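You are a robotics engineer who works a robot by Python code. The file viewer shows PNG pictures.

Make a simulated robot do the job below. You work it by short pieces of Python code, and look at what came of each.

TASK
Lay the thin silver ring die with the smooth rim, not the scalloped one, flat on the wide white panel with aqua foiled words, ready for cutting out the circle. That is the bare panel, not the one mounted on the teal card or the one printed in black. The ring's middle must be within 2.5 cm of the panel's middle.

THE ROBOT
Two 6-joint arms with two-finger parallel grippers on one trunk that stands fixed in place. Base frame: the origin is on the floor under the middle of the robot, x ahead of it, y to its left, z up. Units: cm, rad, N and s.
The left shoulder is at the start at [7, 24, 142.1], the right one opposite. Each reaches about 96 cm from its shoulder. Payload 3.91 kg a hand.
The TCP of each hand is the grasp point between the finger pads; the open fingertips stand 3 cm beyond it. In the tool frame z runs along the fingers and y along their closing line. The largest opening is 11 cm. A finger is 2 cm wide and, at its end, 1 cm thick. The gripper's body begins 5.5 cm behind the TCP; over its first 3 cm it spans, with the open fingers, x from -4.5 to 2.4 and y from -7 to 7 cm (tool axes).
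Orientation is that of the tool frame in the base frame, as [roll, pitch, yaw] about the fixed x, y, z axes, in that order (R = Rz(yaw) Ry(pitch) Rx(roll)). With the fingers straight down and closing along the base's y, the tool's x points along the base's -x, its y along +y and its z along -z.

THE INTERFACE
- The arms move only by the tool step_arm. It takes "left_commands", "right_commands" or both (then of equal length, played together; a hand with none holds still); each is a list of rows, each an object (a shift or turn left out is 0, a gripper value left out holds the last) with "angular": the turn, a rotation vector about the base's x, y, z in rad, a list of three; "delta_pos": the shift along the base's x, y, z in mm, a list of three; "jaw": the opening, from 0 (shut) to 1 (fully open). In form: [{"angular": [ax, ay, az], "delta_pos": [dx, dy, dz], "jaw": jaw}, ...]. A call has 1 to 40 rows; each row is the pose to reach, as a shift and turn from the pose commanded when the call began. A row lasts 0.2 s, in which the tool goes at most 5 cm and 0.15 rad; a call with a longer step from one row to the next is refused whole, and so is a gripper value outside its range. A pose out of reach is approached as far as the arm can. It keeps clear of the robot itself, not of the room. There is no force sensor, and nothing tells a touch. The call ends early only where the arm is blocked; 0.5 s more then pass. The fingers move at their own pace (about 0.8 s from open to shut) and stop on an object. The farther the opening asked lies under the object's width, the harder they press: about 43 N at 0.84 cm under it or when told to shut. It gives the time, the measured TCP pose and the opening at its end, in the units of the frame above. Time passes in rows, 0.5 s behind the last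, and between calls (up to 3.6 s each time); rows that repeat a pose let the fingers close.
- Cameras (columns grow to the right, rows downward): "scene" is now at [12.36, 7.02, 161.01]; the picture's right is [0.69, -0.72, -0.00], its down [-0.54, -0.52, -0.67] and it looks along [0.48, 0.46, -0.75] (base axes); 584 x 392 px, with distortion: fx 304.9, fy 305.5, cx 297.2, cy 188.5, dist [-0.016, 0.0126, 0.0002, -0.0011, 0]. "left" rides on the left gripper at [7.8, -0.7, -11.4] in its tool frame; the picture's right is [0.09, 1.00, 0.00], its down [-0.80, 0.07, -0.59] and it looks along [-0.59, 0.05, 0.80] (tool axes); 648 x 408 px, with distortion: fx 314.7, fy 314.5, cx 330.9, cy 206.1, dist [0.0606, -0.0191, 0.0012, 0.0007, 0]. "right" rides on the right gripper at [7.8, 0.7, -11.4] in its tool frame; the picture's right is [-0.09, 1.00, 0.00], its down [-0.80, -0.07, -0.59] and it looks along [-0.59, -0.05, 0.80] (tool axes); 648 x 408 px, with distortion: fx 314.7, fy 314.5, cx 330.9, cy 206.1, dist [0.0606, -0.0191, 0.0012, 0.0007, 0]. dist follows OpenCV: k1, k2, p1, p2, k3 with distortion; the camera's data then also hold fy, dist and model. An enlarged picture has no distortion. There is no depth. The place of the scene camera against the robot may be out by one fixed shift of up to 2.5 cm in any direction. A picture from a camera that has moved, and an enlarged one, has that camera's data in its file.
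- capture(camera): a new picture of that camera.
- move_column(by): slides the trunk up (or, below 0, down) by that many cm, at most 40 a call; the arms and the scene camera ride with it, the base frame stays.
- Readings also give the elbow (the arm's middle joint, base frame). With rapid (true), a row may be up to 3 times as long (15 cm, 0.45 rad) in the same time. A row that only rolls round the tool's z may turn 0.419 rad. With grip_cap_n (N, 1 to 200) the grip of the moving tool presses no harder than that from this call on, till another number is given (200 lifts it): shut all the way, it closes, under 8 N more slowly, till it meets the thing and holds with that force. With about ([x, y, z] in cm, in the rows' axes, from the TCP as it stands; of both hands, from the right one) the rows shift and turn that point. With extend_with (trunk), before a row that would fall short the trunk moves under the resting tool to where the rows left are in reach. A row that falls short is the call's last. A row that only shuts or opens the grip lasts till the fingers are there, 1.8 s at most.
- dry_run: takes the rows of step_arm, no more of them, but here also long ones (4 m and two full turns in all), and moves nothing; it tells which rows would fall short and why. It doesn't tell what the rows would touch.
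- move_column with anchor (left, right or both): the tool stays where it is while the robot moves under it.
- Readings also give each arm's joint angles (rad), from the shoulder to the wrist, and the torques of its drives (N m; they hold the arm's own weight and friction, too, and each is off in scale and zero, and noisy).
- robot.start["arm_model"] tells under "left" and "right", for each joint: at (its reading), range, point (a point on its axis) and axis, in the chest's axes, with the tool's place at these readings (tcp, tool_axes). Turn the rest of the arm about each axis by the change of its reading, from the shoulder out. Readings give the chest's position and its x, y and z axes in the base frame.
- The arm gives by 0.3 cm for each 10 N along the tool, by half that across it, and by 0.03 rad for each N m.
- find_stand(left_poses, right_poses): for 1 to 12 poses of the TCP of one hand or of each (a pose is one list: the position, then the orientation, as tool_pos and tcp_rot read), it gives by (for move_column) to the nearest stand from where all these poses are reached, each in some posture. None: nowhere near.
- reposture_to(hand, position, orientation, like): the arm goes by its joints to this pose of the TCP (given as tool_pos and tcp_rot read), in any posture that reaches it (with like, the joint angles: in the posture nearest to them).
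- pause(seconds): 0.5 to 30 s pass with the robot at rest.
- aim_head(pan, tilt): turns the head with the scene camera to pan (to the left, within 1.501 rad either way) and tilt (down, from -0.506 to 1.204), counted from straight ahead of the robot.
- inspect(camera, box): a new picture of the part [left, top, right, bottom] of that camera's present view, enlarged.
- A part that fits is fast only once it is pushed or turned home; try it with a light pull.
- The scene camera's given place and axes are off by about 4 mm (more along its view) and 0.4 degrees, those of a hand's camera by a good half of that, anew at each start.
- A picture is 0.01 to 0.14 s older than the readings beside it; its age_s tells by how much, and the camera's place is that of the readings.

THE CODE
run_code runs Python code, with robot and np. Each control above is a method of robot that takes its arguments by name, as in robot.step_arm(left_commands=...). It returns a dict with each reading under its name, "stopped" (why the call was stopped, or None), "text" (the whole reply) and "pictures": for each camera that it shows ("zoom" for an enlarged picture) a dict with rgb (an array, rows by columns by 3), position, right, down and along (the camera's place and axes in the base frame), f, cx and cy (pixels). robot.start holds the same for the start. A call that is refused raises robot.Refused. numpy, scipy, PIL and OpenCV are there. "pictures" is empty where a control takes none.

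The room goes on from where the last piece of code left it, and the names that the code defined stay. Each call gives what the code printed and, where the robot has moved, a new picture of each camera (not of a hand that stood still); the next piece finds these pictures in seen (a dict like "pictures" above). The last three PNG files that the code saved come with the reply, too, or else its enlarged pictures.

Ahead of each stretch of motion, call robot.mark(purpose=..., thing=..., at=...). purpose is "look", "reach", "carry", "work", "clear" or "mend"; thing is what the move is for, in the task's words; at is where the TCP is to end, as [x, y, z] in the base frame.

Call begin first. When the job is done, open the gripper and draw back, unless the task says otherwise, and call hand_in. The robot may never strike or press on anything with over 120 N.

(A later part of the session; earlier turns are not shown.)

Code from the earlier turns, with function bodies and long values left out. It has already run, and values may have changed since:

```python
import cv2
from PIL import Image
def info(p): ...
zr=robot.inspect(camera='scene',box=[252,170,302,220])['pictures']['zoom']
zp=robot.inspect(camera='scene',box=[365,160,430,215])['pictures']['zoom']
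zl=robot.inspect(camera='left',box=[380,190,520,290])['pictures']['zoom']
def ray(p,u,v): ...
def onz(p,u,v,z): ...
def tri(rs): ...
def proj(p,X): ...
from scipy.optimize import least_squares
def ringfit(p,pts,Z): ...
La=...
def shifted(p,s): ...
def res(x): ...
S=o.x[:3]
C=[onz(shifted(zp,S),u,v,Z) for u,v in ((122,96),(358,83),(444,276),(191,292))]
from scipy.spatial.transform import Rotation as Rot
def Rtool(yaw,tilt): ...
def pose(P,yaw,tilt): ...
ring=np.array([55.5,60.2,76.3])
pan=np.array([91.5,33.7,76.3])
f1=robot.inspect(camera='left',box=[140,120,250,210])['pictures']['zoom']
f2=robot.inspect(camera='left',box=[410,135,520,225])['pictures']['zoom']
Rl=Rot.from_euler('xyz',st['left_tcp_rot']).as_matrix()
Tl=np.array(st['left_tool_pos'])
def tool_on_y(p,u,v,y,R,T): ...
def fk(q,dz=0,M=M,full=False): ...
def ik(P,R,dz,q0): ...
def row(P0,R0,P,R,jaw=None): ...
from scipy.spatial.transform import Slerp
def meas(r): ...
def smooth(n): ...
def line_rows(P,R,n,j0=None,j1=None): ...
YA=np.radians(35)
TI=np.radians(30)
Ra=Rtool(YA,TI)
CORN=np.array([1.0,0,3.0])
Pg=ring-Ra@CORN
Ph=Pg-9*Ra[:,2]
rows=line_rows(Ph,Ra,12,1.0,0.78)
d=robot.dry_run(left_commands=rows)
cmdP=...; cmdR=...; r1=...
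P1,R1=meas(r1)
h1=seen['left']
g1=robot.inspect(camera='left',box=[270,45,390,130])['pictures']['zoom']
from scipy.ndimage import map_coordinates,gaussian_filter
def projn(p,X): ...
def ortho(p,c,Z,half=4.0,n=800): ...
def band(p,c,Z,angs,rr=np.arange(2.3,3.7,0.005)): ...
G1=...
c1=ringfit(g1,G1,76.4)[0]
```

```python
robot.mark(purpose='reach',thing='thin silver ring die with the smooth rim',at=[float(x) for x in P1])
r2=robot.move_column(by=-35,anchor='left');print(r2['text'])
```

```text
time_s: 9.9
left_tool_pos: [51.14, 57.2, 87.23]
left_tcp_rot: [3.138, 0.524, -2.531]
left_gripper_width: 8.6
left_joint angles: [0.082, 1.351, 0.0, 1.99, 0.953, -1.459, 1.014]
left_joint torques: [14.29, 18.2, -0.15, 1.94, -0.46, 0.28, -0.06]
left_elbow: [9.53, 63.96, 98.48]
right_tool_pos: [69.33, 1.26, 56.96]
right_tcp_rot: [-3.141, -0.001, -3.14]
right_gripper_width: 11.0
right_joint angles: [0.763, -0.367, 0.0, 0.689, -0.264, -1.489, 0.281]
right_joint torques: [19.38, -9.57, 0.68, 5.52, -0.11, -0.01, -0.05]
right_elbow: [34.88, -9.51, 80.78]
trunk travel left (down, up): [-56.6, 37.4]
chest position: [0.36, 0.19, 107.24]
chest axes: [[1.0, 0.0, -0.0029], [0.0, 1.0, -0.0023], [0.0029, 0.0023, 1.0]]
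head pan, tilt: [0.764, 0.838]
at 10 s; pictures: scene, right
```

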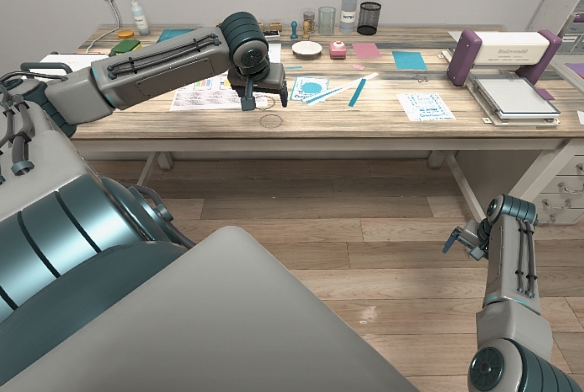

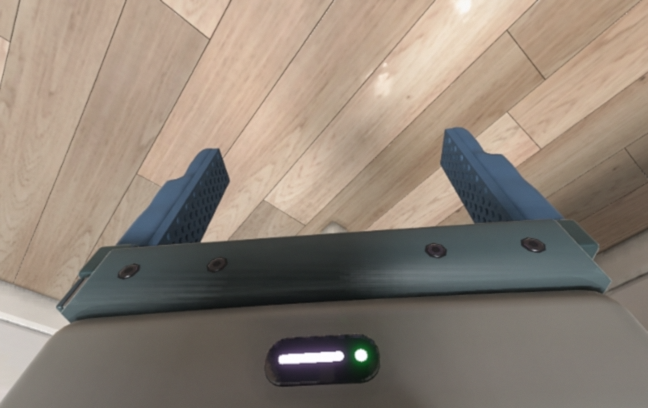

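```python
P2,R2=meas(r2)
g2=robot.inspect(camera='left',box=[270,45,390,130])['pictures']['zoom']
s2r=robot.inspect(camera='scene',box=[230,80,310,135])['pictures']['zoom']
s2p=robot.inspect(camera='scene',box=[388,82,464,133])['pictures']['zoom']
print(info(g2));print(info(s2r));print('cam in tool',R2.T@(g2['position']-P2))
Rb=Rtool(np.radians(7),TI)
for t in (30,):
    r=robot.dry_run(left_commands=[row(P2,Ra,ring-Ra@CORN,Ra),row(P2,Ra,pan-Rb@CORN+[0,0,4],Rb),row(P2,Ra,pan-Rb@CORN+[1,0,0],Rb)])
    print(r['text'])
```

```text
{'position': array([41.38, 49.44, 93.18]), 'right': array([-0.6353,  0.7712, -0.0408]), 'down': array([0.287 , 0.2849, 0.9146]), 'along': array([ 0.717 ,  0.5693, -0.4023]), 'f': np.float64(1549.0), 'cx': np.float64(328.4), 'cy': np.float64(783.5), 'age_s': np.float64(0.071)}
{'position': array([ 12.32,   6.97, 126.22]), 'right': array([ 6.927e-01, -7.213e-01, -3.000e-04]), 'down': array([-0.5378, -0.5161, -0.6666]), 'along': array([ 0.4807,  0.4619, -0.7454]), 'f': np.float64(2168.3), 'cx': np.float64(485.6), 'cy': np.float64(771.5), 'age_s': np.float64(0.071)}
cam in tool [  7.79870145  -0.7210214  -11.38147986]
every row is in reach
at 10 s; pictures: scene, 045_zoom.png, 046_zoom.png, 047_zoom.png
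```

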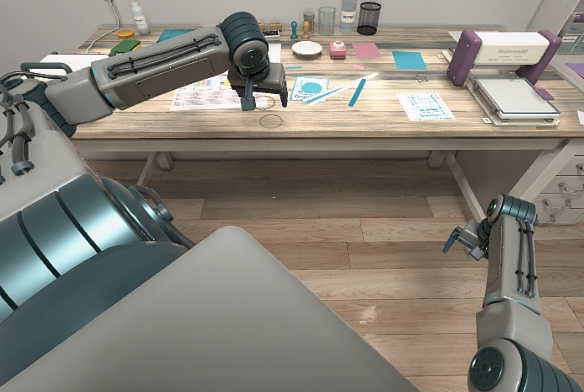

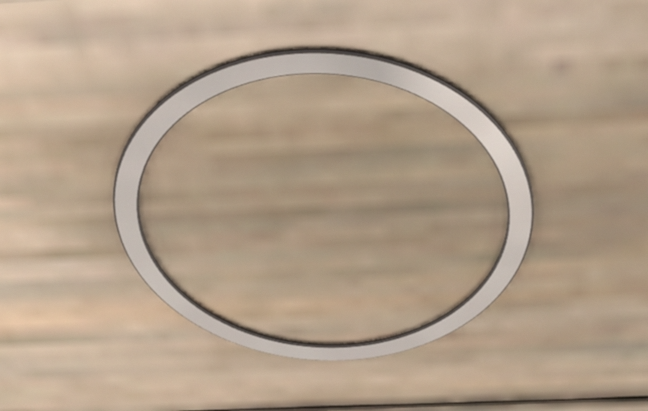

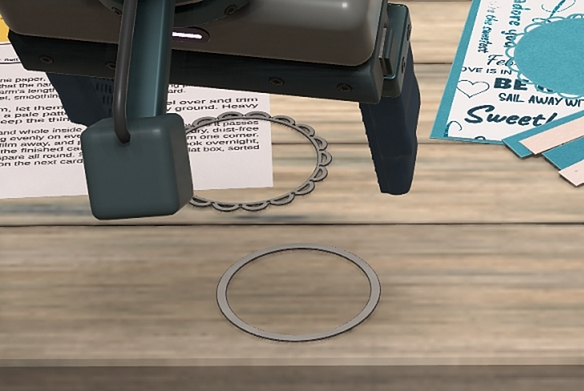

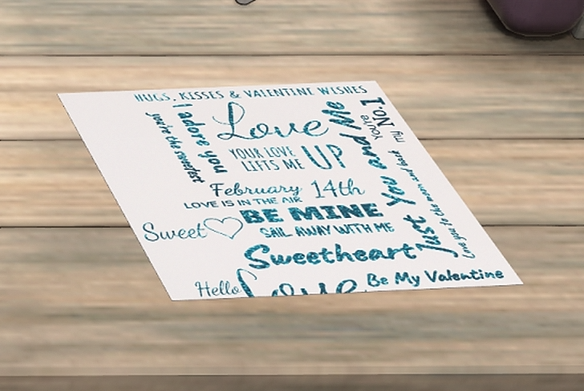

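```python
def fitring(p,c,Z,r0=3.11,w=0.33,mask=None,show=False):
    # top face: brightest blue-minus-red band; outer edge = steepest fall of (B-0.6R) going outward
    im=p['rgb'].astype(float);F=gaussian_filter(im[...,2]-0.55*im[...,0],0.8)
    H,W=F.shape
    for it in range(3):
        pts=[];rr=np.arange(r0-0.25,r0+0.25,0.004)
        for a in np.radians(np.arange(0,360,4)):
            if mask is not None and not mask(np.degrees(a)): continue
            X=np.c_[c[0]+rr*np.cos(a),c[1]+rr*np.sin(a),np.full(len(rr),Z)]
            uv=projn(p,X)
            if uv.min()<1 or uv[:,0].max()>W-2 or uv[:,1].max()>H-2: continue
            v=map_coordinates(F,[uv[:,1],uv[:,0]],order=3,prefilter=False)
            g=np.gradient(gaussian_filter(v,2));i=np.argmin(g)
            pts.append(uv[i])
        pts=np.array(pts)
        c,r0,e=ringfit(p,pts,Z)
        for k in range(3):
            keep=np.abs(e)<max(0.02,2*np.std(e));pts=pts[keep];c,r0,e=ringfit(p,pts,Z)
    return c,r0,np.std(e),pts
_,_,_,G1a=fitring(g1,c1,76.4);_,_,_,G2a=fitring(g2,c1,76.4)
for Zt in (76.0,76.2,76.4,76.6):
    for g,G in ((g1,G1a),(g2,G2a)):
        a=ringfit(g,G,Zt);print(Zt,a[0].round(2),round(a[1],3),np.std(a[2]).round(3),len(G),end=' | ')
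    print()
pc1=((122,96),(358,83),(444,276),(191,292));pc2=((57,93),(375,81),(523,284),(171,300))
C2=[tri([ray(shifted(zp,S),*a),ray(shifted(s2p,S),*b)])[0] for a,b in zip(pc1,pc2)]
print(np.round(C2,2),np.mean(C2,0))
print('ring',tri([ray(shifted(zr,S),288,245),ray(shifted(s2r,S),299,293)]))
print(np.mean([onz(shifted(s2p,S),*b,76.25) for b in pc2],0))
```

```text
76.0 [56.   60.39] 3.15 0.006 90 | 76.0 [55.84 60.32] 3.13 0.006 90 | 
76.2 [55.83 60.27] 3.114 0.006 90 | 76.2 [55.67 60.19] 3.094 0.005 90 | 
76.4 [55.66 60.14] 3.077 0.006 90 | 76.4 [55.5  60.07] 3.057 0.005 90 | 
76.6 [55.49 60.01] 3.041 0.005 90 | 76.6 [55.33 59.94] 3.021 0.005 90 | 
[[ 92.75  43.77  74.8 ]
 [102.82  34.99  74.63]
 [ 93.36  24.47  74.75]
 [ 83.44  33.24  74.81]] [93.09035619 34.11770931 74.74765295]
ring (array([56.6796129 , 61.25531546, 74.61499168]), [np.float64(0.1298277046147156), np.float64(0.12982770461470605)])
[90.67989994 33.1990518  76.25      ]
at 10 s; pictures: none, as the robot has not moved
```

```python
ring=np.array([55.7,60.2,76.15])
cmdP=np.array([51.1,57.18,87.28]);cmdR=R2.copy()
Pn=ring-Ra@CORN-2.2*Ra[:,2]
robot.mark(purpose='reach',thing='thin silver ring die with the smooth rim',at=[float(x) for x in ring-Ra@CORN])
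r3=robot.step_arm(left_commands=line_rows(Pn,Ra,5,0.78,0.70));cmdP=Pn.copy();cmdR=Ra.copy()
print(r3['text']);print(Pn)
g3=robot.inspect(camera='left',box=[215,65,445,210])['pictures']['zoom']
s3=robot.inspect(camera='scene',box=[240,90,310,137])['pictures']['zoom']
```

```text
time_s: 12.0
left_tool_pos: [54.27, 59.19, 81.0]
left_tcp_rot: [3.14, 0.524, -2.532]
left_gripper_width: 7.71
left_joint angles: [0.157, 1.089, 0.0, 1.841, 0.749, -1.492, 0.819]
left_joint torques: [17.08, 17.39, 0.35, 3.68, -0.28, 0.26, 0.0]
left_elbow: [12.19, 60.37, 88.84]
right_tool_pos: [69.34, 1.24, 56.92]
right_tcp_rot: [-3.141, -0.001, -3.14]
right_gripper_width: 11.0
right_joint angles: [0.764, -0.367, 0.0, 0.688, -0.262, -1.487, 0.281]
right_joint torques: [19.22, -9.74, 0.27, 5.5, -0.19, -0.08, -0.05]
right_elbow: [34.88, -9.51, 80.78]
left joints allow a turn about the tool's z of: [3.665, -2.094]
trunk travel left (down, up): [-56.6, 37.4]
chest position: [0.36, 0.18, 107.25]
chest axes: [[1.0, 0.0, -0.0029], [0.0, 1.0, -0.0022], [0.0029, 0.0022, 1.0]]
head pan, tilt: [0.764, 0.838]
[54.27961116 59.20543303 81.1533321 ]
at 12 s; pictures: scene, left, 051_zoom.png, 052_zoom.png
```

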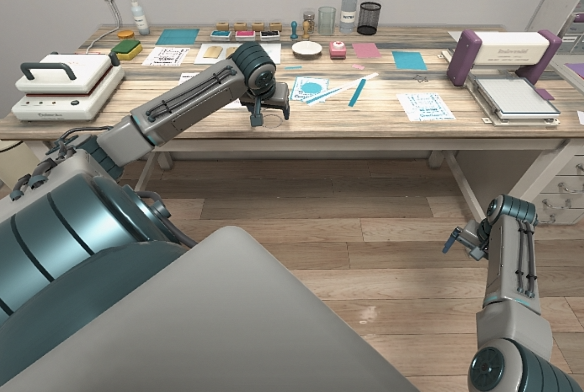

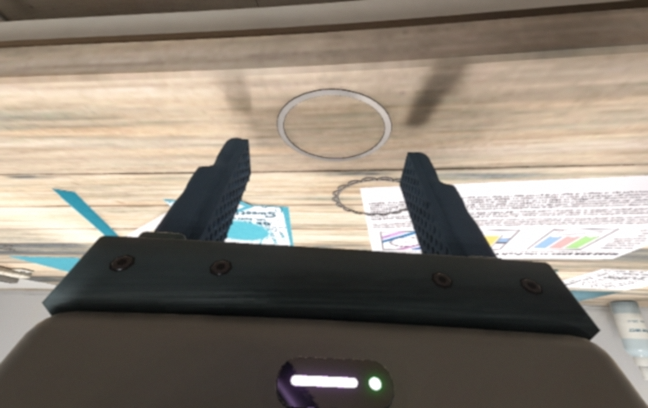

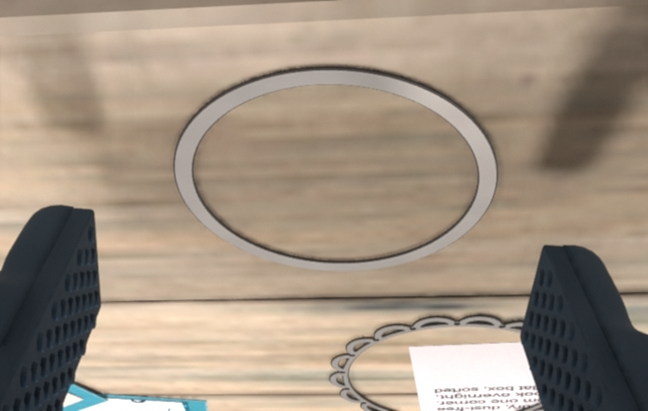

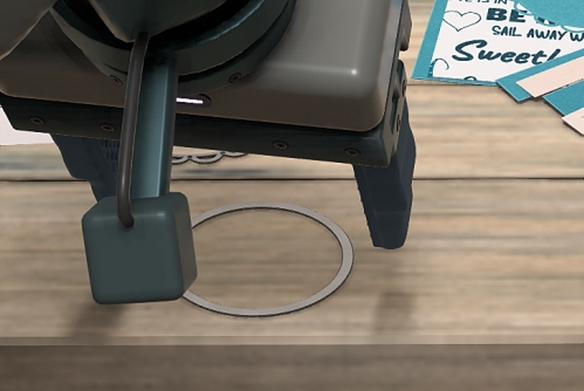

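```python
P3,R3=meas(r3)
print(info(g3),'cam in tool',R3.T@(g3['position']-P3))
_,_,_,G3a=fitring(g3,np.array([55.7,60.2]),76.2,r0=3.1)
for Zt in (76.0,76.2,76.4,76.6):
    for g,G in ((g1,G1a),(g2,G2a),(g3,G3a)):
        a=ringfit(g,G,Zt);print(Zt,a[0].round(2),round(a[1],3),np.std(a[2]).round(3),len(G),end=' | ')
    print()
fa=robot.inspect(camera='left',box=[200,128,290,188])['pictures']['zoom']
fb=robot.inspect(camera='left',box=[370,142,460,202])['pictures']['zoom']
```

```text
{'position': array([44.59, 51.35, 86.94]), 'right': array([-0.6333,  0.7727, -0.0426]), 'down': array([0.2854, 0.2843, 0.9152]), 'along': array([ 0.7193,  0.5675, -0.4006]), 'f': np.float64(893.5), 'cx': np.float64(326.6), 'cy': np.float64(398.2), 'age_s': np.float64(0.089)} cam in tool [  7.78590707  -0.86765139 -11.36126895]
76.0 [56.   60.39] 3.15 0.006 90 | 76.0 [55.84 60.32] 3.13 0.006 90 | 76.0 [56.03 60.32] 3.138 0.008 90 | 
76.2 [55.83 60.27] 3.114 0.006 90 | 76.2 [55.67 60.19] 3.094 0.005 90 | 76.2 [55.82 60.16] 3.081 0.008 90 | 
76.4 [55.66 60.14] 3.077 0.006 90 | 76.4 [55.5  60.07] 3.057 0.005 90 | 76.4 [55.61 59.99] 3.023 0.007 90 | 
76.6 [55.49 60.01] 3.041 0.005 90 | 76.6 [55.33 59.94] 3.021 0.005 90 | 76.6 [55.4  59.83] 2.966 0.007 90 |
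at 12 s; pictures: 054_zoom.png, 055_zoom.png
```

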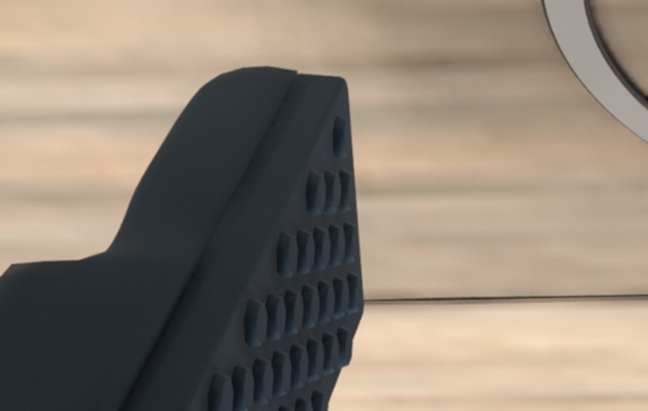

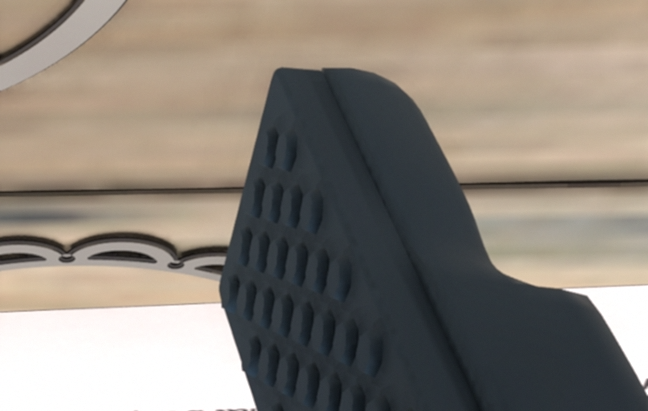

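```python
def pairfit(pa,ua,pb,ub,w,ydir):
    o,da=ray(pa,*ua);_,db=ray(pb,*ub)
    s=np.linalg.lstsq(np.c_[-da,db],w*ydir,rcond=None)[0]
    return o+s[0]*da,o+s[1]*db
A,B=pairfit(fa,(347,77),fb,(275,68),7.70,R3[:,1])
print('near corners',A,B,(A+B)/2,'tool',R3.T@((A+B)/2-P3),'dir',R3.T@(B-A))
A2,B2=pairfit(fa,(364,312),fb,(220,293),7.70,R3[:,1])
print('far corners',A2,B2,'tool',R3.T@((A2+B2)/2-P3),R3.T@(B2-A2))
A0,B0=pairfit(f1,(404,75),f2,(217,88),11.0,Rl[:,1])
print('start near: rel cam',Rl.T@((A0+B0)/2-f1['position']),'now',R3.T@((A+B)/2-fa['position']))
# plane tilt from ring shape
def f(x,g,G):
    n=Rot.from_rotvec([x[0],x[1],0]).as_matrix();c=np.array([x[2],x[3],76.15]);out=[]
    for u,v in G:
        o,d=ray(g,u,v);X=o+d*((c-o)@n[:,2])/(d@n[:,2]);out.append(np.linalg.norm(X-c)-x[4])
    return out
for g,G in ((g1,G1a),(g2,G2a),(g3,G3a)):
    print(least_squares(f,[0,0,55.8,60.2,3.1],args=(g,G)).x.round(4))
```

```text
near corners [57.00541354 55.96646914 78.14859637] [52.58738274 62.27288673 78.15121025] [54.79639814 59.11967794 78.14990331] tool [ 1.08722207 -0.36327788  2.66290606] dir [8.75764595e-03 7.69998777e+00 4.18355317e-03]
far corners [58.32520958 56.89921327 79.11815005] [53.91108119 63.20836393 79.12742922] tool [-0.80088389 -0.3541108   2.63037666] [1.29764312e-03 7.69999970e+00 7.96385580e-04]
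start near: rel cam [-6.73525987  0.48327085 14.0704229 ] now [-6.698685    0.50437351 14.02417501]
[-4.40000e-03 -1.00000e-04  5.58756e+01  6.02998e+01  3.12730e+00]
[-4.30000e-03  1.00000e-04  5.57100e+01  6.02264e+01  3.10750e+00]
[-4.40000e-03 -5.00000e-04  5.58682e+01  6.02008e+01  3.09980e+00]
at 12 s; pictures: none, as the robot has not moved
```

```python
Pg=cmdP+np.array([0.95,0.99,-1.88])
robot.mark(purpose='reach',thing='thin silver ring die with the smooth rim',at=[float(x) for x in Pg])
r4=robot.step_arm(left_commands=line_rows(Pg,Ra,4));cmdP=Pg.copy()
print(r4['text']);print(Pg)
P4,R4=meas(r4)
g4=robot.inspect(camera='left',box=[225,85,435,205])['pictures']['zoom']
s4=robot.inspect(camera='scene',box=[245,98,305,138])['pictures']['zoom']
def rel(g,r0=3.10,c0=(55.85,60.2),Z=76.15):
    c,r,sd,G=fitring(g,np.array(c0),Z,r0=r0)
    o=g['position'];k=r0/r
    X=o+(np.r_[c,Z]-o)*k
    return X,X-o,sd
print(info(g4));print(rel(g3),rel(g4))
```

```text
time_s: 13.3
left_tool_pos: [55.21, 60.23, 79.28]
left_tcp_rot: [3.139, 0.522, -2.533]
left_gripper_width: 7.71
left_joint angles: [0.173, 1.04, 0.0, 1.78, 0.712, -1.47, 0.764]
left_joint torques: [17.18, 18.17, -0.03, 4.29, -0.37, 0.43, 0.04]
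left_elbow: [12.5, 59.02, 87.43]
right_tool_pos: [69.34, 1.24, 56.91]
right_tcp_rot: [-3.141, -0.001, -3.14]
right_gripper_width: 11.0
right_joint angles: [0.763, -0.367, 0.0, 0.688, -0.264, -1.487, 0.281]
right_joint torques: [19.16, -9.91, 0.16, 5.42, -0.17, -0.09, -0.1]
right_elbow: [34.88, -9.51, 80.78]
left joints allow a turn about the tool's z of: [3.665, -2.094]
trunk travel left (down, up): [-56.6, 37.4]
chest position: [0.37, 0.18, 107.25]
chest axes: [[1.0, 0.0, -0.003], [0.0, 1.0, -0.0022], [0.003, 0.0022, 1.0]]
head pan, tilt: [0.764, 0.838]
[55.22961116 60.19543303 79.2733321 ]
{'position': array([45.5 , 52.44, 85.22]), 'right': array([-0.6343,  0.7719, -0.0426]), 'down': array([0.2857, 0.2852, 0.9149]), 'along': array([ 0.7184,  0.5681, -0.4014]), 'f': np.float64(977.3), 'cx': np.float64(326.9), 'cy': np.float64(393.8), 'age_s': np.float64(0.086)}
(array([55.88619094, 60.21087311, 76.13310276]), array([ 11.29619094,   8.86087311, -10.80689724]), np.float64(0.007492134262574842)) (array([55.79649011, 60.28661593, 76.18294366]), array([10.29649011,  7.84661593, -9.03705634]), np.float64(0.00539310105110087))
at 13 s; pictures: scene, left, 057_zoom.png, 058_zoom.png
```

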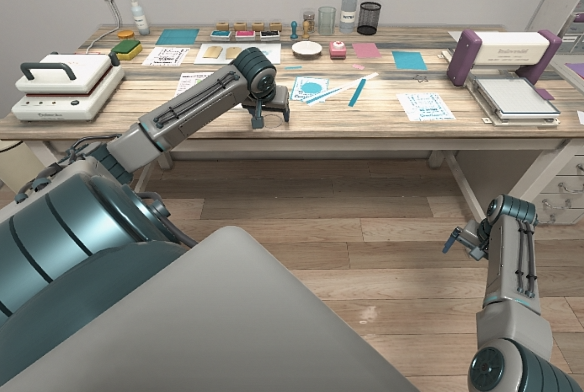

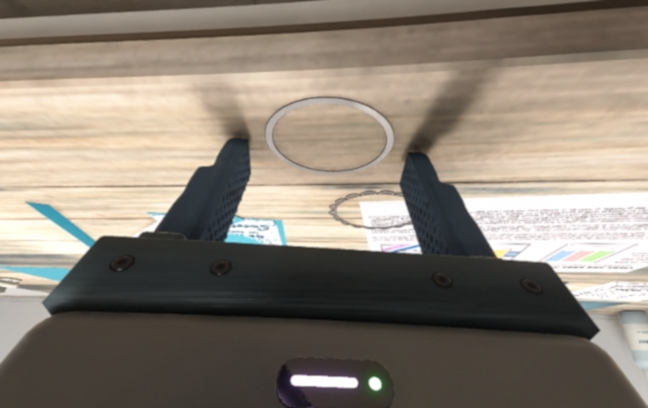

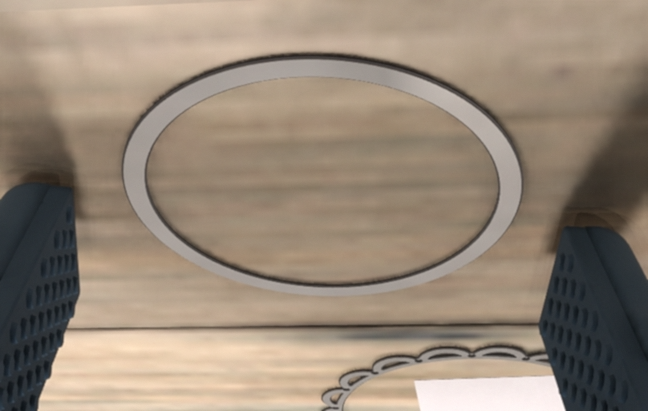

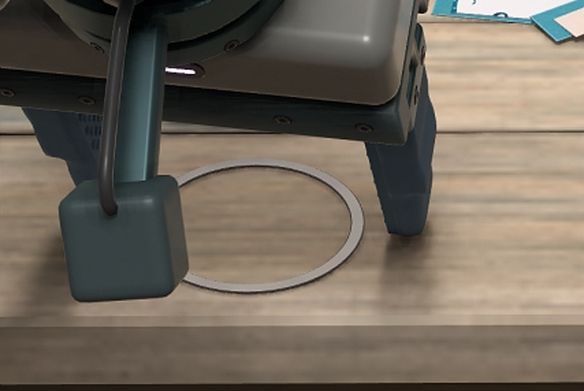

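```python
ta=robot.inspect(camera='left',box=[205,112,285,162])['pictures']['zoom']
tb=robot.inspect(camera='left',box=[375,125,455,175])['pictures']['zoom']
def enh(im):
    a=im.astype(float);l,h=np.percentile(a,[2,98]);return (np.clip((a-l)/(h-l),0,1)**0.7*255).astype(np.uint8)
Image.fromarray(np.hstack([enh(ta['rgb']),enh(tb['rgb'])])).save('a.png')
```

```text
at 13 s; pictures: a.png
```

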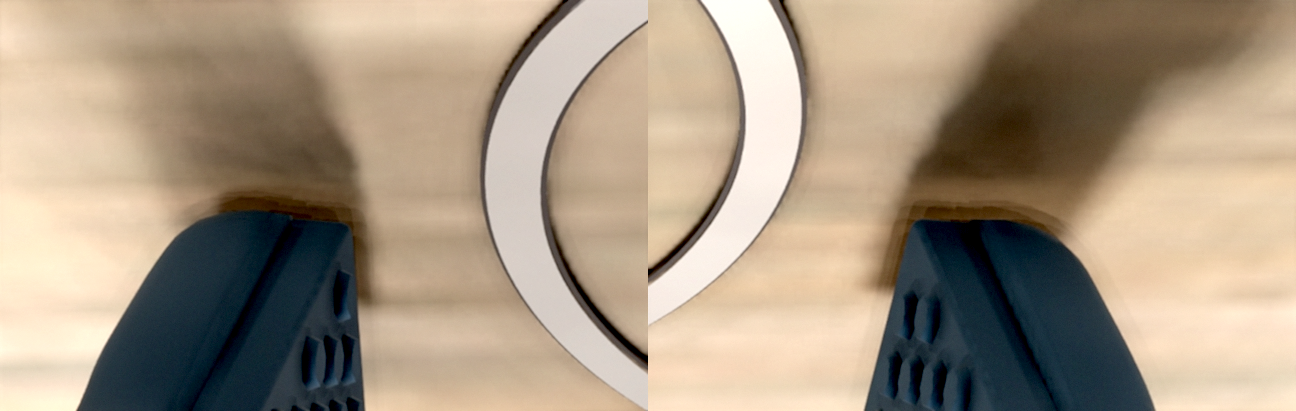

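```python
Pg=cmdP+np.array([0.0,0.0,-0.27])
Rg=Rot.from_rotvec(np.array([np.cos(YA),np.sin(YA),0])*-0.002).as_matrix()@Ra
print(Rot.from_matrix(Rg).as_euler('xyz'),'y-axis z: now',R4[2,1],'cmd',Rg[2,1])
robot.mark(purpose='reach',thing='thin silver ring die with the smooth rim',at=[float(x) for x in Pg])
if Rg[2,1]*R4[2,1]>0: Rg=Rot.from_rotvec(np.array([np.cos(YA),np.sin(YA),0])*0.002).as_matrix()@Ra
r5=robot.step_arm(left_commands=line_rows(Pg,Rg,2));cmdP=Pg.copy();cmdR=Rg.copy()
print(r5['text']);print(Pg)
P5,R5=meas(r5)
g5=robot.inspect(camera='left',box=[225,85,435,205])['pictures']['zoom']
print(rel(g4),rel(g5),R5[2,1])
ta=robot.inspect(camera='left',box=[205,112,285,162])['pictures']['zoom']
tb=robot.inspect(camera='left',box=[375,125,455,175])['pictures']['zoom']
Image.fromarray(np.hstack([enh(ta['rgb']),enh(tb['rgb'])])).save('a.png')
Image.fromarray(g5['rgb']).save('b.png')
```

```text
[-3.13928325  0.52359762 -2.52957272] y-axis z: now 0.002247371019395372 cmd -0.0019999986666669333
time_s: 14.1
left_tool_pos: [55.2, 60.23, 79.07]
left_tcp_rot: [-3.135, 0.525, -2.526]
left_gripper_width: 7.71
left_joint angles: [0.166, 1.044, 0.0, 1.778, 0.717, -1.456, 0.768]
left_joint torques: [15.44, 17.13, 0.24, 4.45, -0.11, 0.14, 0.1]
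left_elbow: [12.11, 59.48, 87.35]
right_tool_pos: [69.34, 1.24, 56.91]
right_tcp_rot: [-3.141, -0.001, -3.14]
right_gripper_width: 11.0
right_joint angles: [0.764, -0.367, 0.0, 0.688, -0.262, -1.487, 0.281]
right_joint torques: [19.47, -10.23, 0.29, 5.31, -0.14, -0.16, -0.04]
right_elbow: [34.88, -9.51, 80.78]
left joints allow a turn about the tool's z of: [3.665, -2.094]
trunk travel left (down, up): [-56.6, 37.4]
chest position: [0.36, 0.17, 107.25]
chest axes: [[1.0, 0.0, -0.0029], [0.0, 1.0, -0.0022], [0.0029, 0.0022, 1.0]]
head pan, tilt: [0.764, 0.838]
[55.22961116 60.19543303 79.0033321 ]
(array([55.79649011, 60.28661593, 76.18294366]), array([10.29649011,  7.84661593, -9.03705634]), np.float64(0.00539310105110087)) (array([55.70768918, 60.29660305, 76.24556068]), array([10.32768918,  7.74660305, -8.82443932]), np.float64(0.007204345304902948)) -0.005704739665604447
at 14 s; pictures: scene, a.png, b.png
```

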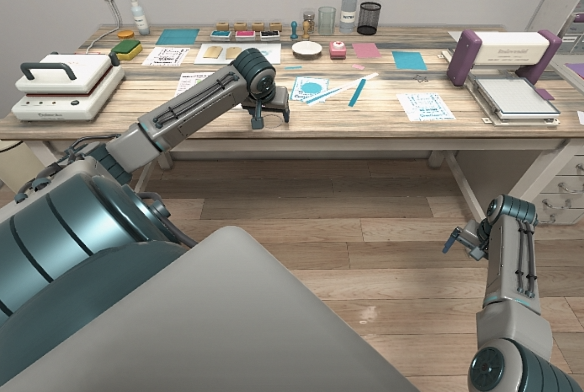

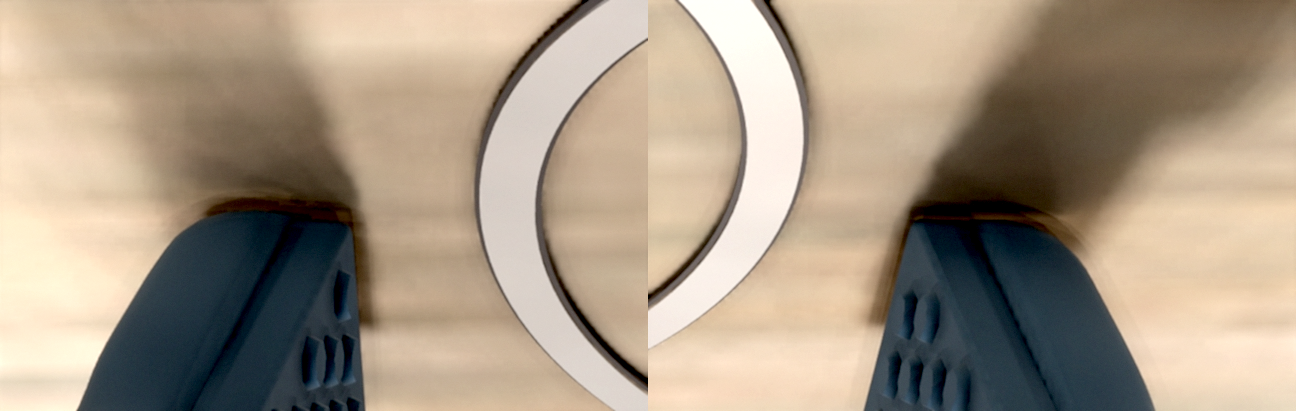

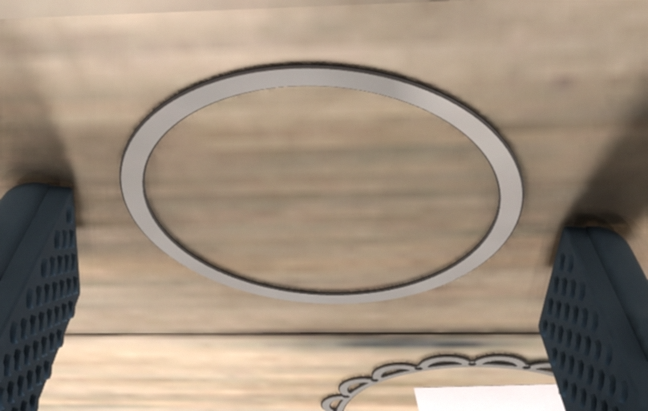

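```python
def camR(p): return np.c_[p['right'],p['down'],p['along']]
# finger corners in the camera frame (scaled for the pad's studs)
Ac=camR(fa).T@(A-fa['position'])*1.012;Bc=camR(fa).T@(B-fa['position'])*1.012
def plane(g,r0=3.10):
    c,r,sd,G=fitring(g,np.array([55.8,60.25]),76.2,r0=r0)
    x=least_squares(f,[0,0,55.8,60.2,3.1],args=(g,G)).x
    o=g['position'];X=o+(np.array([x[2],x[3],76.15])-o)*r0/x[4]
    n=Rot.from_rotvec([x[0],x[1],0]).as_matrix()[:,2]
    a=o+camR(g)@Ac;b=o+camR(g)@Bc
    t=(b-a)/np.linalg.norm(b-a);m=(a+b)/2
    return dict(hA=(a-X)@n,hB=(b-X)@n,lat=(X-m)@t,fwd=(X-m)@np.cross(t,n),n=n.round(4))
for g in (g3,g4,g5): print(plane(g))
ta2=robot.inspect(camera='left',box=[205,112,285,162])['pictures']['zoom']
sc5=robot.inspect(camera='scene',box=[262,105,302,132])['pictures']['zoom']
```

```text
{'hA': np.float64(1.8759130307482625), 'hB': np.float64(1.9081180126245572), 'lat': np.float64(0.26339879285476003), 'fwd': np.float64(1.349784477917461), 'n': array([-5.0e-04,  4.3e-03,  1.0e+00])}
{'hA': np.float64(0.11317926907991045), 'hB': np.float64(0.13738761032354702), 'lat': np.float64(-0.006630047775528064), 'fwd': np.float64(-0.033835852491073556), 'n': array([-0.0011,  0.0028,  1.    ])}
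{'hA': np.float64(-0.045899717778600566), 'hB': np.float64(-0.08164191538837644), 'lat': np.float64(-0.014574361836924616), 'fwd': np.float64(-0.07655565185089737), 'n': array([-0.0022,  0.0032,  1.    ])}
at 14 s; pictures: 067_zoom.png, 068_zoom.png
```

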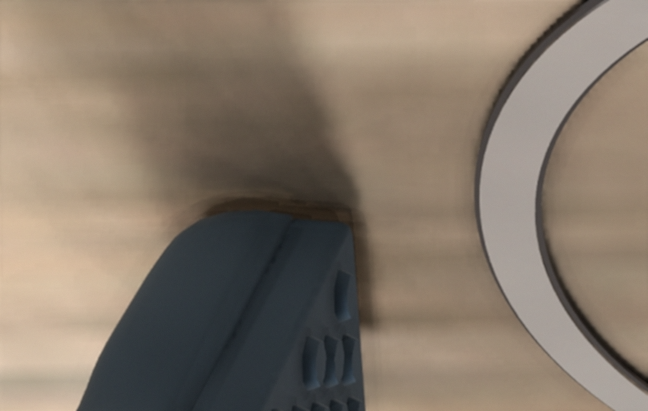

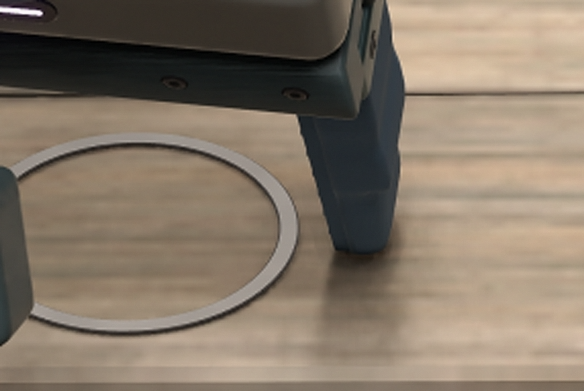

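```python
robot.mark(purpose='reach',thing='thin silver ring die with the smooth rim',at=[float(x) for x in cmdP])
r6=robot.step_arm(left_commands=[{'jaw':0.0}],grip_cap_n=8)
print(r6['text'])
g6=robot.inspect(camera='left',box=[225,85,435,205])['pictures']['zoom']
sc6=robot.inspect(camera='scene',box=[262,105,302,132])['pictures']['zoom']
```

```text
time_s: 15.9
left_tool_pos: [55.12, 60.19, 79.06]
left_tcp_rot: [-3.139, 0.523, -2.531]
left_gripper_width: 6.25
left_joint angles: [0.168, 1.042, 0.0, 1.778, 0.714, -1.459, 0.766]
left_joint torques: [15.28, 17.16, -0.23, 4.25, -0.15, 0.22, 0.1]
left_elbow: [12.21, 59.33, 87.3]
right_tool_pos: [69.34, 1.22, 56.93]
right_tcp_rot: [-3.141, -0.001, -3.14]
right_gripper_width: 11.0
right_joint angles: [0.764, -0.367, 0.0, 0.686, -0.262, -1.487, 0.281]
right_joint torques: [18.78, -10.0, 0.02, 5.73, -0.19, -0.09, -0.08]
right_elbow: [34.85, -9.4, 81.07]
left joints allow a turn about the tool's z of: [3.665, -2.094]
trunk travel left (down, up): [-56.6, 37.4]
chest position: [0.34, 0.15, 107.25]
chest axes: [[1.0, -0.0001, -0.0026], [0.0001, 1.0, -0.002], [0.0026, 0.002, 1.0]]
head pan, tilt: [0.764, 0.838]
at 16 s; pictures: scene, left, 070_zoom.png, 071_zoom.png
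```

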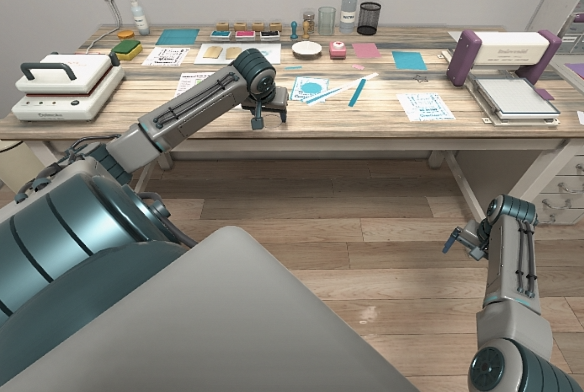

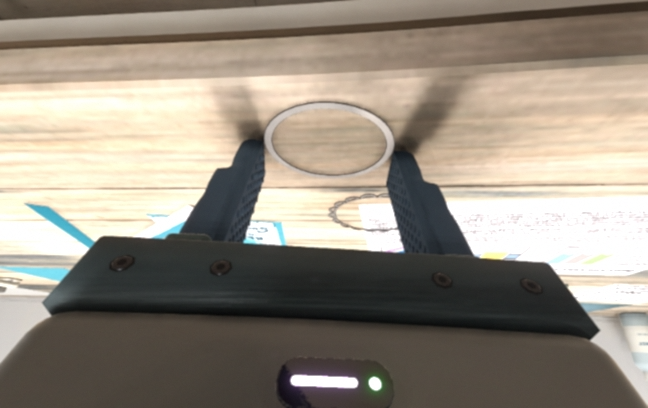

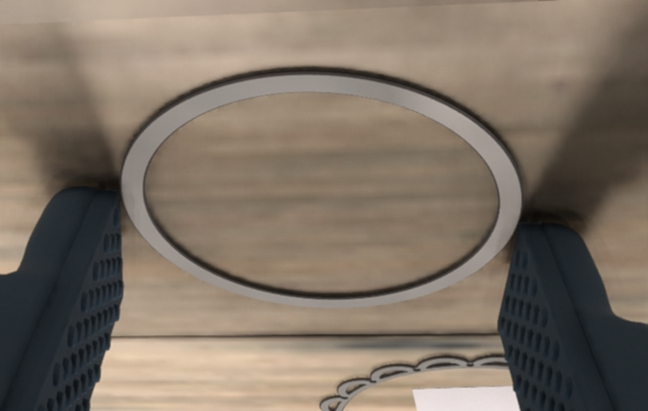

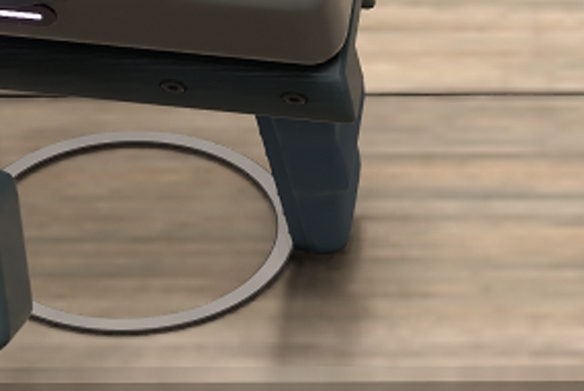

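```python
Pl=cmdP+np.array([0.3,-0.3,3.0])
robot.mark(purpose='carry',thing='thin silver ring die with the smooth rim',at=[float(x) for x in Pl])
r7=robot.step_arm(left_commands=line_rows(Pl,Ra,5));cmdP=Pl.copy();cmdR=Ra.copy()
print(r7['text'])
g7=robot.inspect(camera='left',box=[225,85,435,205])['pictures']['zoom']
sc7=robot.inspect(camera='scene',box=[245,92,305,132])['pictures']['zoom']
```

```text
time_s: 17.3
left_tool_pos: [55.53, 59.87, 82.24]
left_tcp_rot: [-3.136, 0.521, -2.531]
left_gripper_width: 6.25
left_joint angles: [0.225, 1.054, 0.0, 1.798, 0.74, -1.524, 0.764]
left_joint torques: [18.99, 16.73, -0.22, 3.92, -0.4, 0.23, -0.06]
left_elbow: [13.57, 59.68, 88.19]
right_tool_pos: [69.34, 1.24, 56.91]
right_tcp_rot: [-3.141, -0.001, -3.14]
right_gripper_width: 11.0
right_joint angles: [0.763, -0.367, 0.0, 0.688, -0.264, -1.487, 0.281]
right_joint torques: [18.88, -10.19, 0.31, 5.58, -0.13, -0.1, -0.1]
right_elbow: [34.78, -9.23, 80.87]
left joints allow a turn about the tool's z of: [3.665, -2.094]
trunk travel left (down, up): [-56.6, 37.4]
chest position: [0.37, 0.17, 107.25]
chest axes: [[1.0, 0.0, -0.003], [0.0, 1.0, -0.0021], [0.003, 0.0021, 1.0]]
head pan, tilt: [0.764, 0.838]
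at 17 s; pictures: scene, left, 074_zoom.png, 075_zoom.png
```

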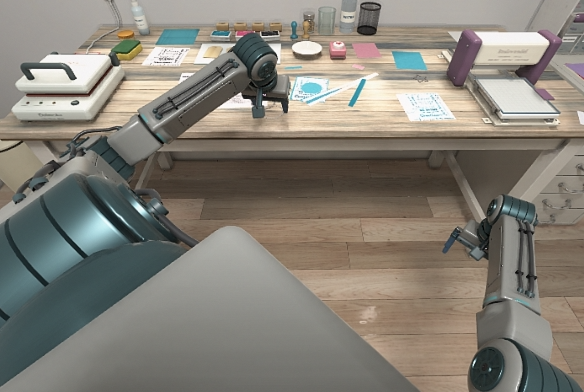

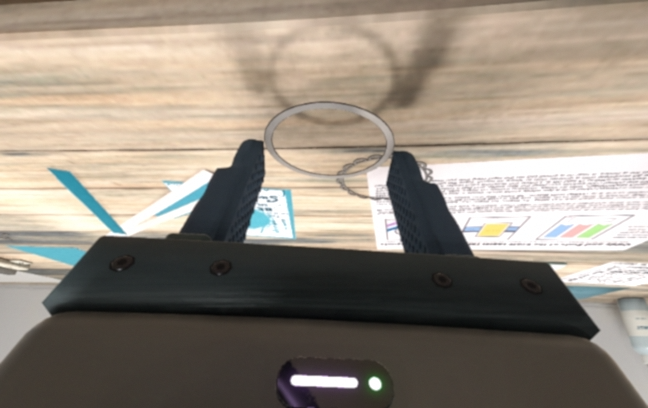

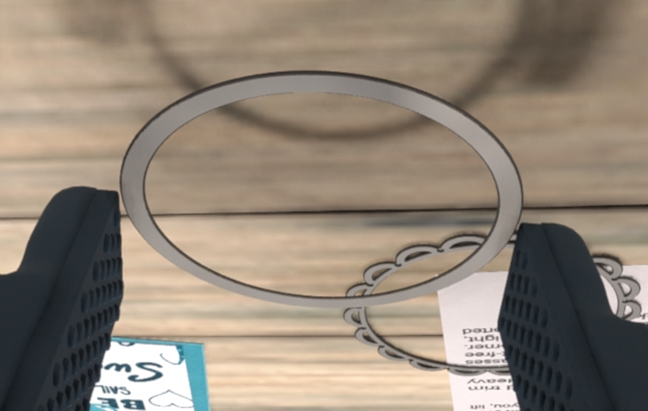

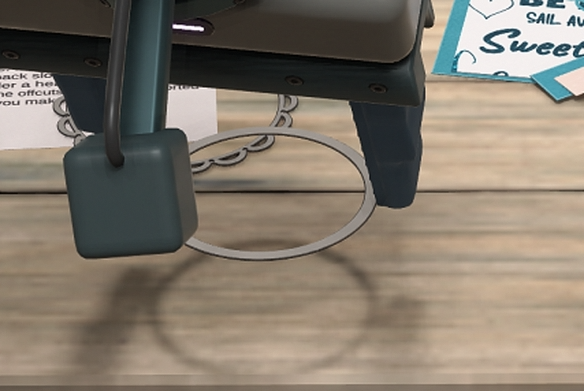

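```python
print('machine',[onz(shifted(seen['scene'],S),u,v,76.2).round(1) for u,v in ((497,126),(456,86),(470,100))])
pan=np.array([91.1,33.45,76.2])
Rb=Rtool(np.radians(8),TI)
Pb=pan-Rb@CORN+np.array([0,0,3.0])
n=16
sl=Slerp([0,1],Rot.from_matrix([cmdR,Rb]))
rows=[row(cmdP,cmdR,cmdP+(Pb-cmdP)*s+np.array([0,0,1.5*np.sin(np.pi*s)]),sl(s).as_matrix()) for s in smooth(n)]
d=robot.dry_run(left_commands=rows);print(d['text'])
if 'every row is in reach' in d['text']:
    robot.mark(purpose='carry',thing='thin silver ring die with the smooth rim',at=[float(x) for x in Pb])
    r8=robot.step_arm(left_commands=rows);cmdP=Pb.copy();cmdR=Rb.copy()
    print(r8['text'],Pb)
    g8=robot.inspect(camera='left',box=[150,10,510,235])['pictures']['zoom']
    sc8=robot.inspect(camera='scene',box=[380,70,470,130])['pictures']['zoom']
```

```text
machine [array([95.6, 14.6, 76.2]), array([107.7,  31.5,  76.2]), array([103. ,  25. ,  76.2])]
every row is in reach
time_s: 20.8
left_tool_pos: [90.29, 33.49, 82.3]
left_tcp_rot: [-3.134, 0.522, -2.994]
left_gripper_width: 6.25
left_joint angles: [1.162, 0.112, 0.0, 0.635, 0.024, -1.274, 0.052]
left_joint torques: [44.95, 1.11, -0.05, 9.0, -0.1, 0.52, 0.11]
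left_elbow: [45.34, 28.65, 92.97]
right_tool_pos: [69.26, 1.23, 56.83]
right_tcp_rot: [-3.141, -0.001, -3.14]
right_gripper_width: 11.0
right_joint angles: [0.761, -0.368, 0.0, 0.695, -0.267, -1.491, 0.281]
right_joint torques: [18.75, -10.33, 0.27, 5.54, -0.15, -0.18, -0.11]
right_elbow: [34.58, -9.46, 81.04]
left joints allow a turn about the tool's z of: [2.967, -2.967]
trunk travel left (down, up): [-56.6, 37.4]
chest position: [0.46, 0.1, 107.2]
chest axes: [[1.0, 0.0, -0.0043], [0.0, 1.0, -0.0009], [0.0043, 0.0009, 1.0]]
head pan, tilt: [0.764, 0.838] [90.4721952  33.36176779 82.29807621]
at 21 s; pictures: scene, left, 079_zoom.png, 080_zoom.png
```

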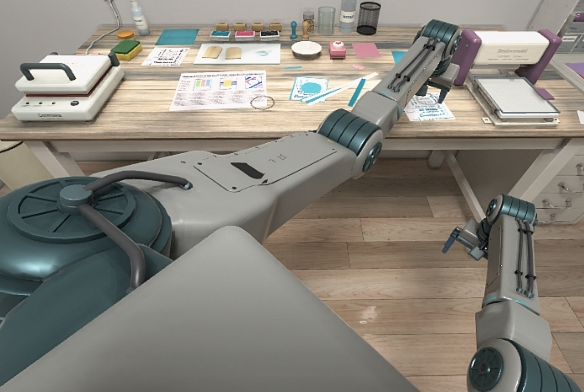

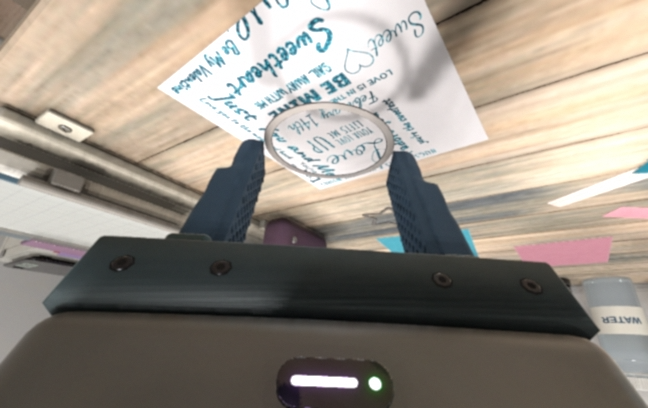

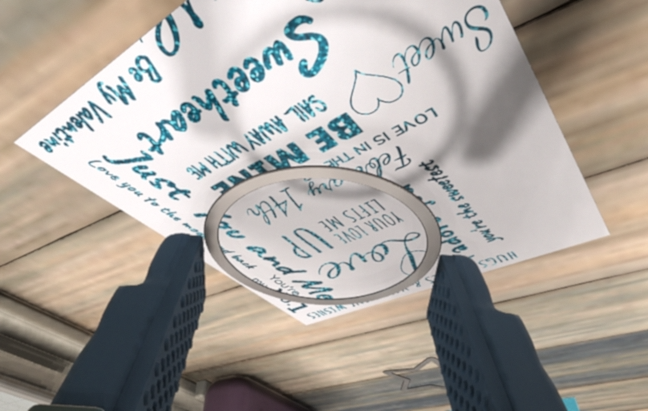

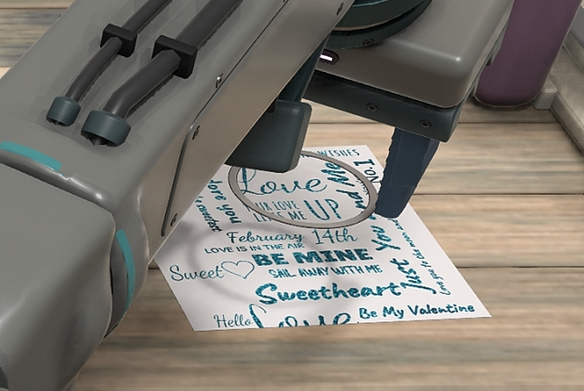

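```python
P8,R8=meas(r8)
print(info(g8))
for Zt in (75.9,76.1,76.3):
    K=[onz(g8,u,v,Zt) for u,v in ((14,143),(305,324.5),(609.5,234))]
    print(Zt,np.round(K,2).tolist(),'mid',((K[0]+K[2])/2).round(2),'sides',np.linalg.norm(K[0]-K[1]).round(2),np.linalg.norm(K[2]-K[1]).round(2),'cos',((K[0]-K[1])@(K[2]-K[1])/190).round(3))
print('scene sides',[np.linalg.norm(C[i]-C[i-1]).round(2) for i in range(4)])
mid=g8['position']+camR(g8)@((Ac+Bc)/2)
print('finger corners mid',mid,'y-axis z',R8[2,1])
g8r=robot.inspect(camera='left',box=[225,85,435,205])['pictures']['zoom']
```

```text
{'position': array([78.16, 30.82, 88.29]), 'right': array([-0.2157,  0.9751, -0.0503]), 'down': array([0.382 , 0.1318, 0.9147]), 'along': array([ 0.8986,  0.1781, -0.401 ]), 'f': np.float64(576.6), 'cx': np.float64(325.9), 'cy': np.float64(355.3), 'age_s': np.float64(0.068)}
75.9 [[93.41, 23.88, 75.9], [102.66, 34.57, 75.9], [92.43, 43.45, 75.9]] mid [92.92 33.66 75.9 ] sides 14.14 13.54 cos -0.001
76.1 [[93.16, 23.99, 76.1], [102.27, 34.51, 76.1], [92.2, 43.24, 76.1]] mid [92.68 33.62 76.1 ] sides 13.91 13.32 cos -0.001
76.3 [[92.92, 24.11, 76.3], [101.87, 34.45, 76.3], [91.97, 43.04, 76.3]] mid [92.45 33.57 76.3 ] sides 13.68 13.1 cos -0.001
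scene sides [np.float64(13.8), np.float64(13.07), np.float64(13.74), np.float64(12.96)]
finger corners mid [90.93691678 33.09824385 79.39113771] y-axis z -0.006581428724061523
at 21 s; pictures: 082_zoom.png
```

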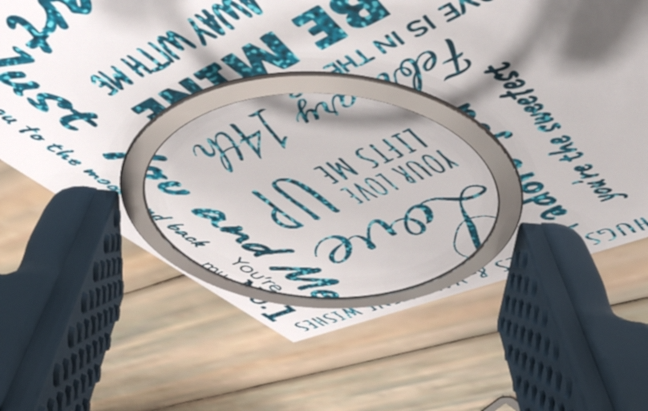

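```python
Pp=cmdP+np.array([1.75,0.5,-3.12])
yb=np.radians(8)
Rp=Rot.from_rotvec(np.array([np.cos(yb),np.sin(yb),0])*0.004).as_matrix()@Rb
print(Rp[2,1])
n=7;sl=Slerp([0,1],Rot.from_matrix([cmdR,Rp]));rows=[]
for s in smooth(n):
    sx=1-(1-s)**2
    rows.append(row(cmdP,cmdR,cmdP+(Pp-cmdP)*np.array([sx,sx,s]),sl(s).as_matrix()))
d=robot.dry_run(left_commands=rows);print(d['text'])
if 'every row is in reach' in d['text']:
    robot.mark(purpose='carry',thing='thin silver ring die with the smooth rim',at=[float(x) for x in Pp])
    r9=robot.step_arm(left_commands=rows);cmdP=Pp.copy();cmdR=Rp.copy()
    print(r9['text'],Pp)
    g9=robot.inspect(camera='left',box=[110,0,550,260])['pictures']['zoom']
    g9r=robot.inspect(camera='left',box=[225,85,435,205])['pictures']['zoom']
    sc9=robot.inspect(camera='scene',box=[395,82,465,128])['pictures']['zoom']
    print(info(g9))
```

```text
0.003999989333341866
every row is in reach
time_s: 22.6
left_tool_pos: [92.42, 33.91, 79.18]
left_tcp_rot: [3.137, 0.522, -3.011]
left_gripper_width: 6.25
left_joint angles: [1.306, 0.112, 0.0, 0.251, 0.009, -1.031, 0.031]
left_joint torques: [46.37, 0.41, 0.37, 8.13, -0.02, 0.41, 0.09]
left_elbow: [46.75, 28.49, 98.7]
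right_tool_pos: [69.25, 1.25, 56.84]
right_tcp_rot: [-3.141, -0.001, -3.14]
right_gripper_width: 11.0
right_joint angles: [0.761, -0.368, 0.0, 0.695, -0.267, -1.491, 0.281]
right_joint torques: [19.4, -10.05, 0.35, 5.71, -0.16, -0.1, -0.04]
right_elbow: [34.58, -9.46, 81.04]
left joints allow a turn about the tool's z of: [2.967, -2.967]
trunk travel left (down, up): [-56.6, 37.4]
chest position: [0.45, 0.11, 107.2]
chest axes: [[1.0, 0.0, -0.0042], [0.0, 1.0, -0.001], [0.0042, 0.001, 1.0]]
head pan, tilt: [0.764, 0.838] [92.2221952  33.86176779 79.17807621]
{'position': array([80.26, 31.59, 85.09]), 'right': array([-0.2082,  0.9773, -0.0391]), 'down': array([0.3847, 0.1186, 0.9154]), 'along': array([ 0.8992,  0.1755, -0.4007]), 'f': np.float64(475.3), 'cx': np.float64(325.7), 'cy': np.float64(307.4), 'age_s': np.float64(0.097)}
at 23 s; pictures: scene, left, 085_zoom.png, 086_zoom.png, 087_zoom.png
```

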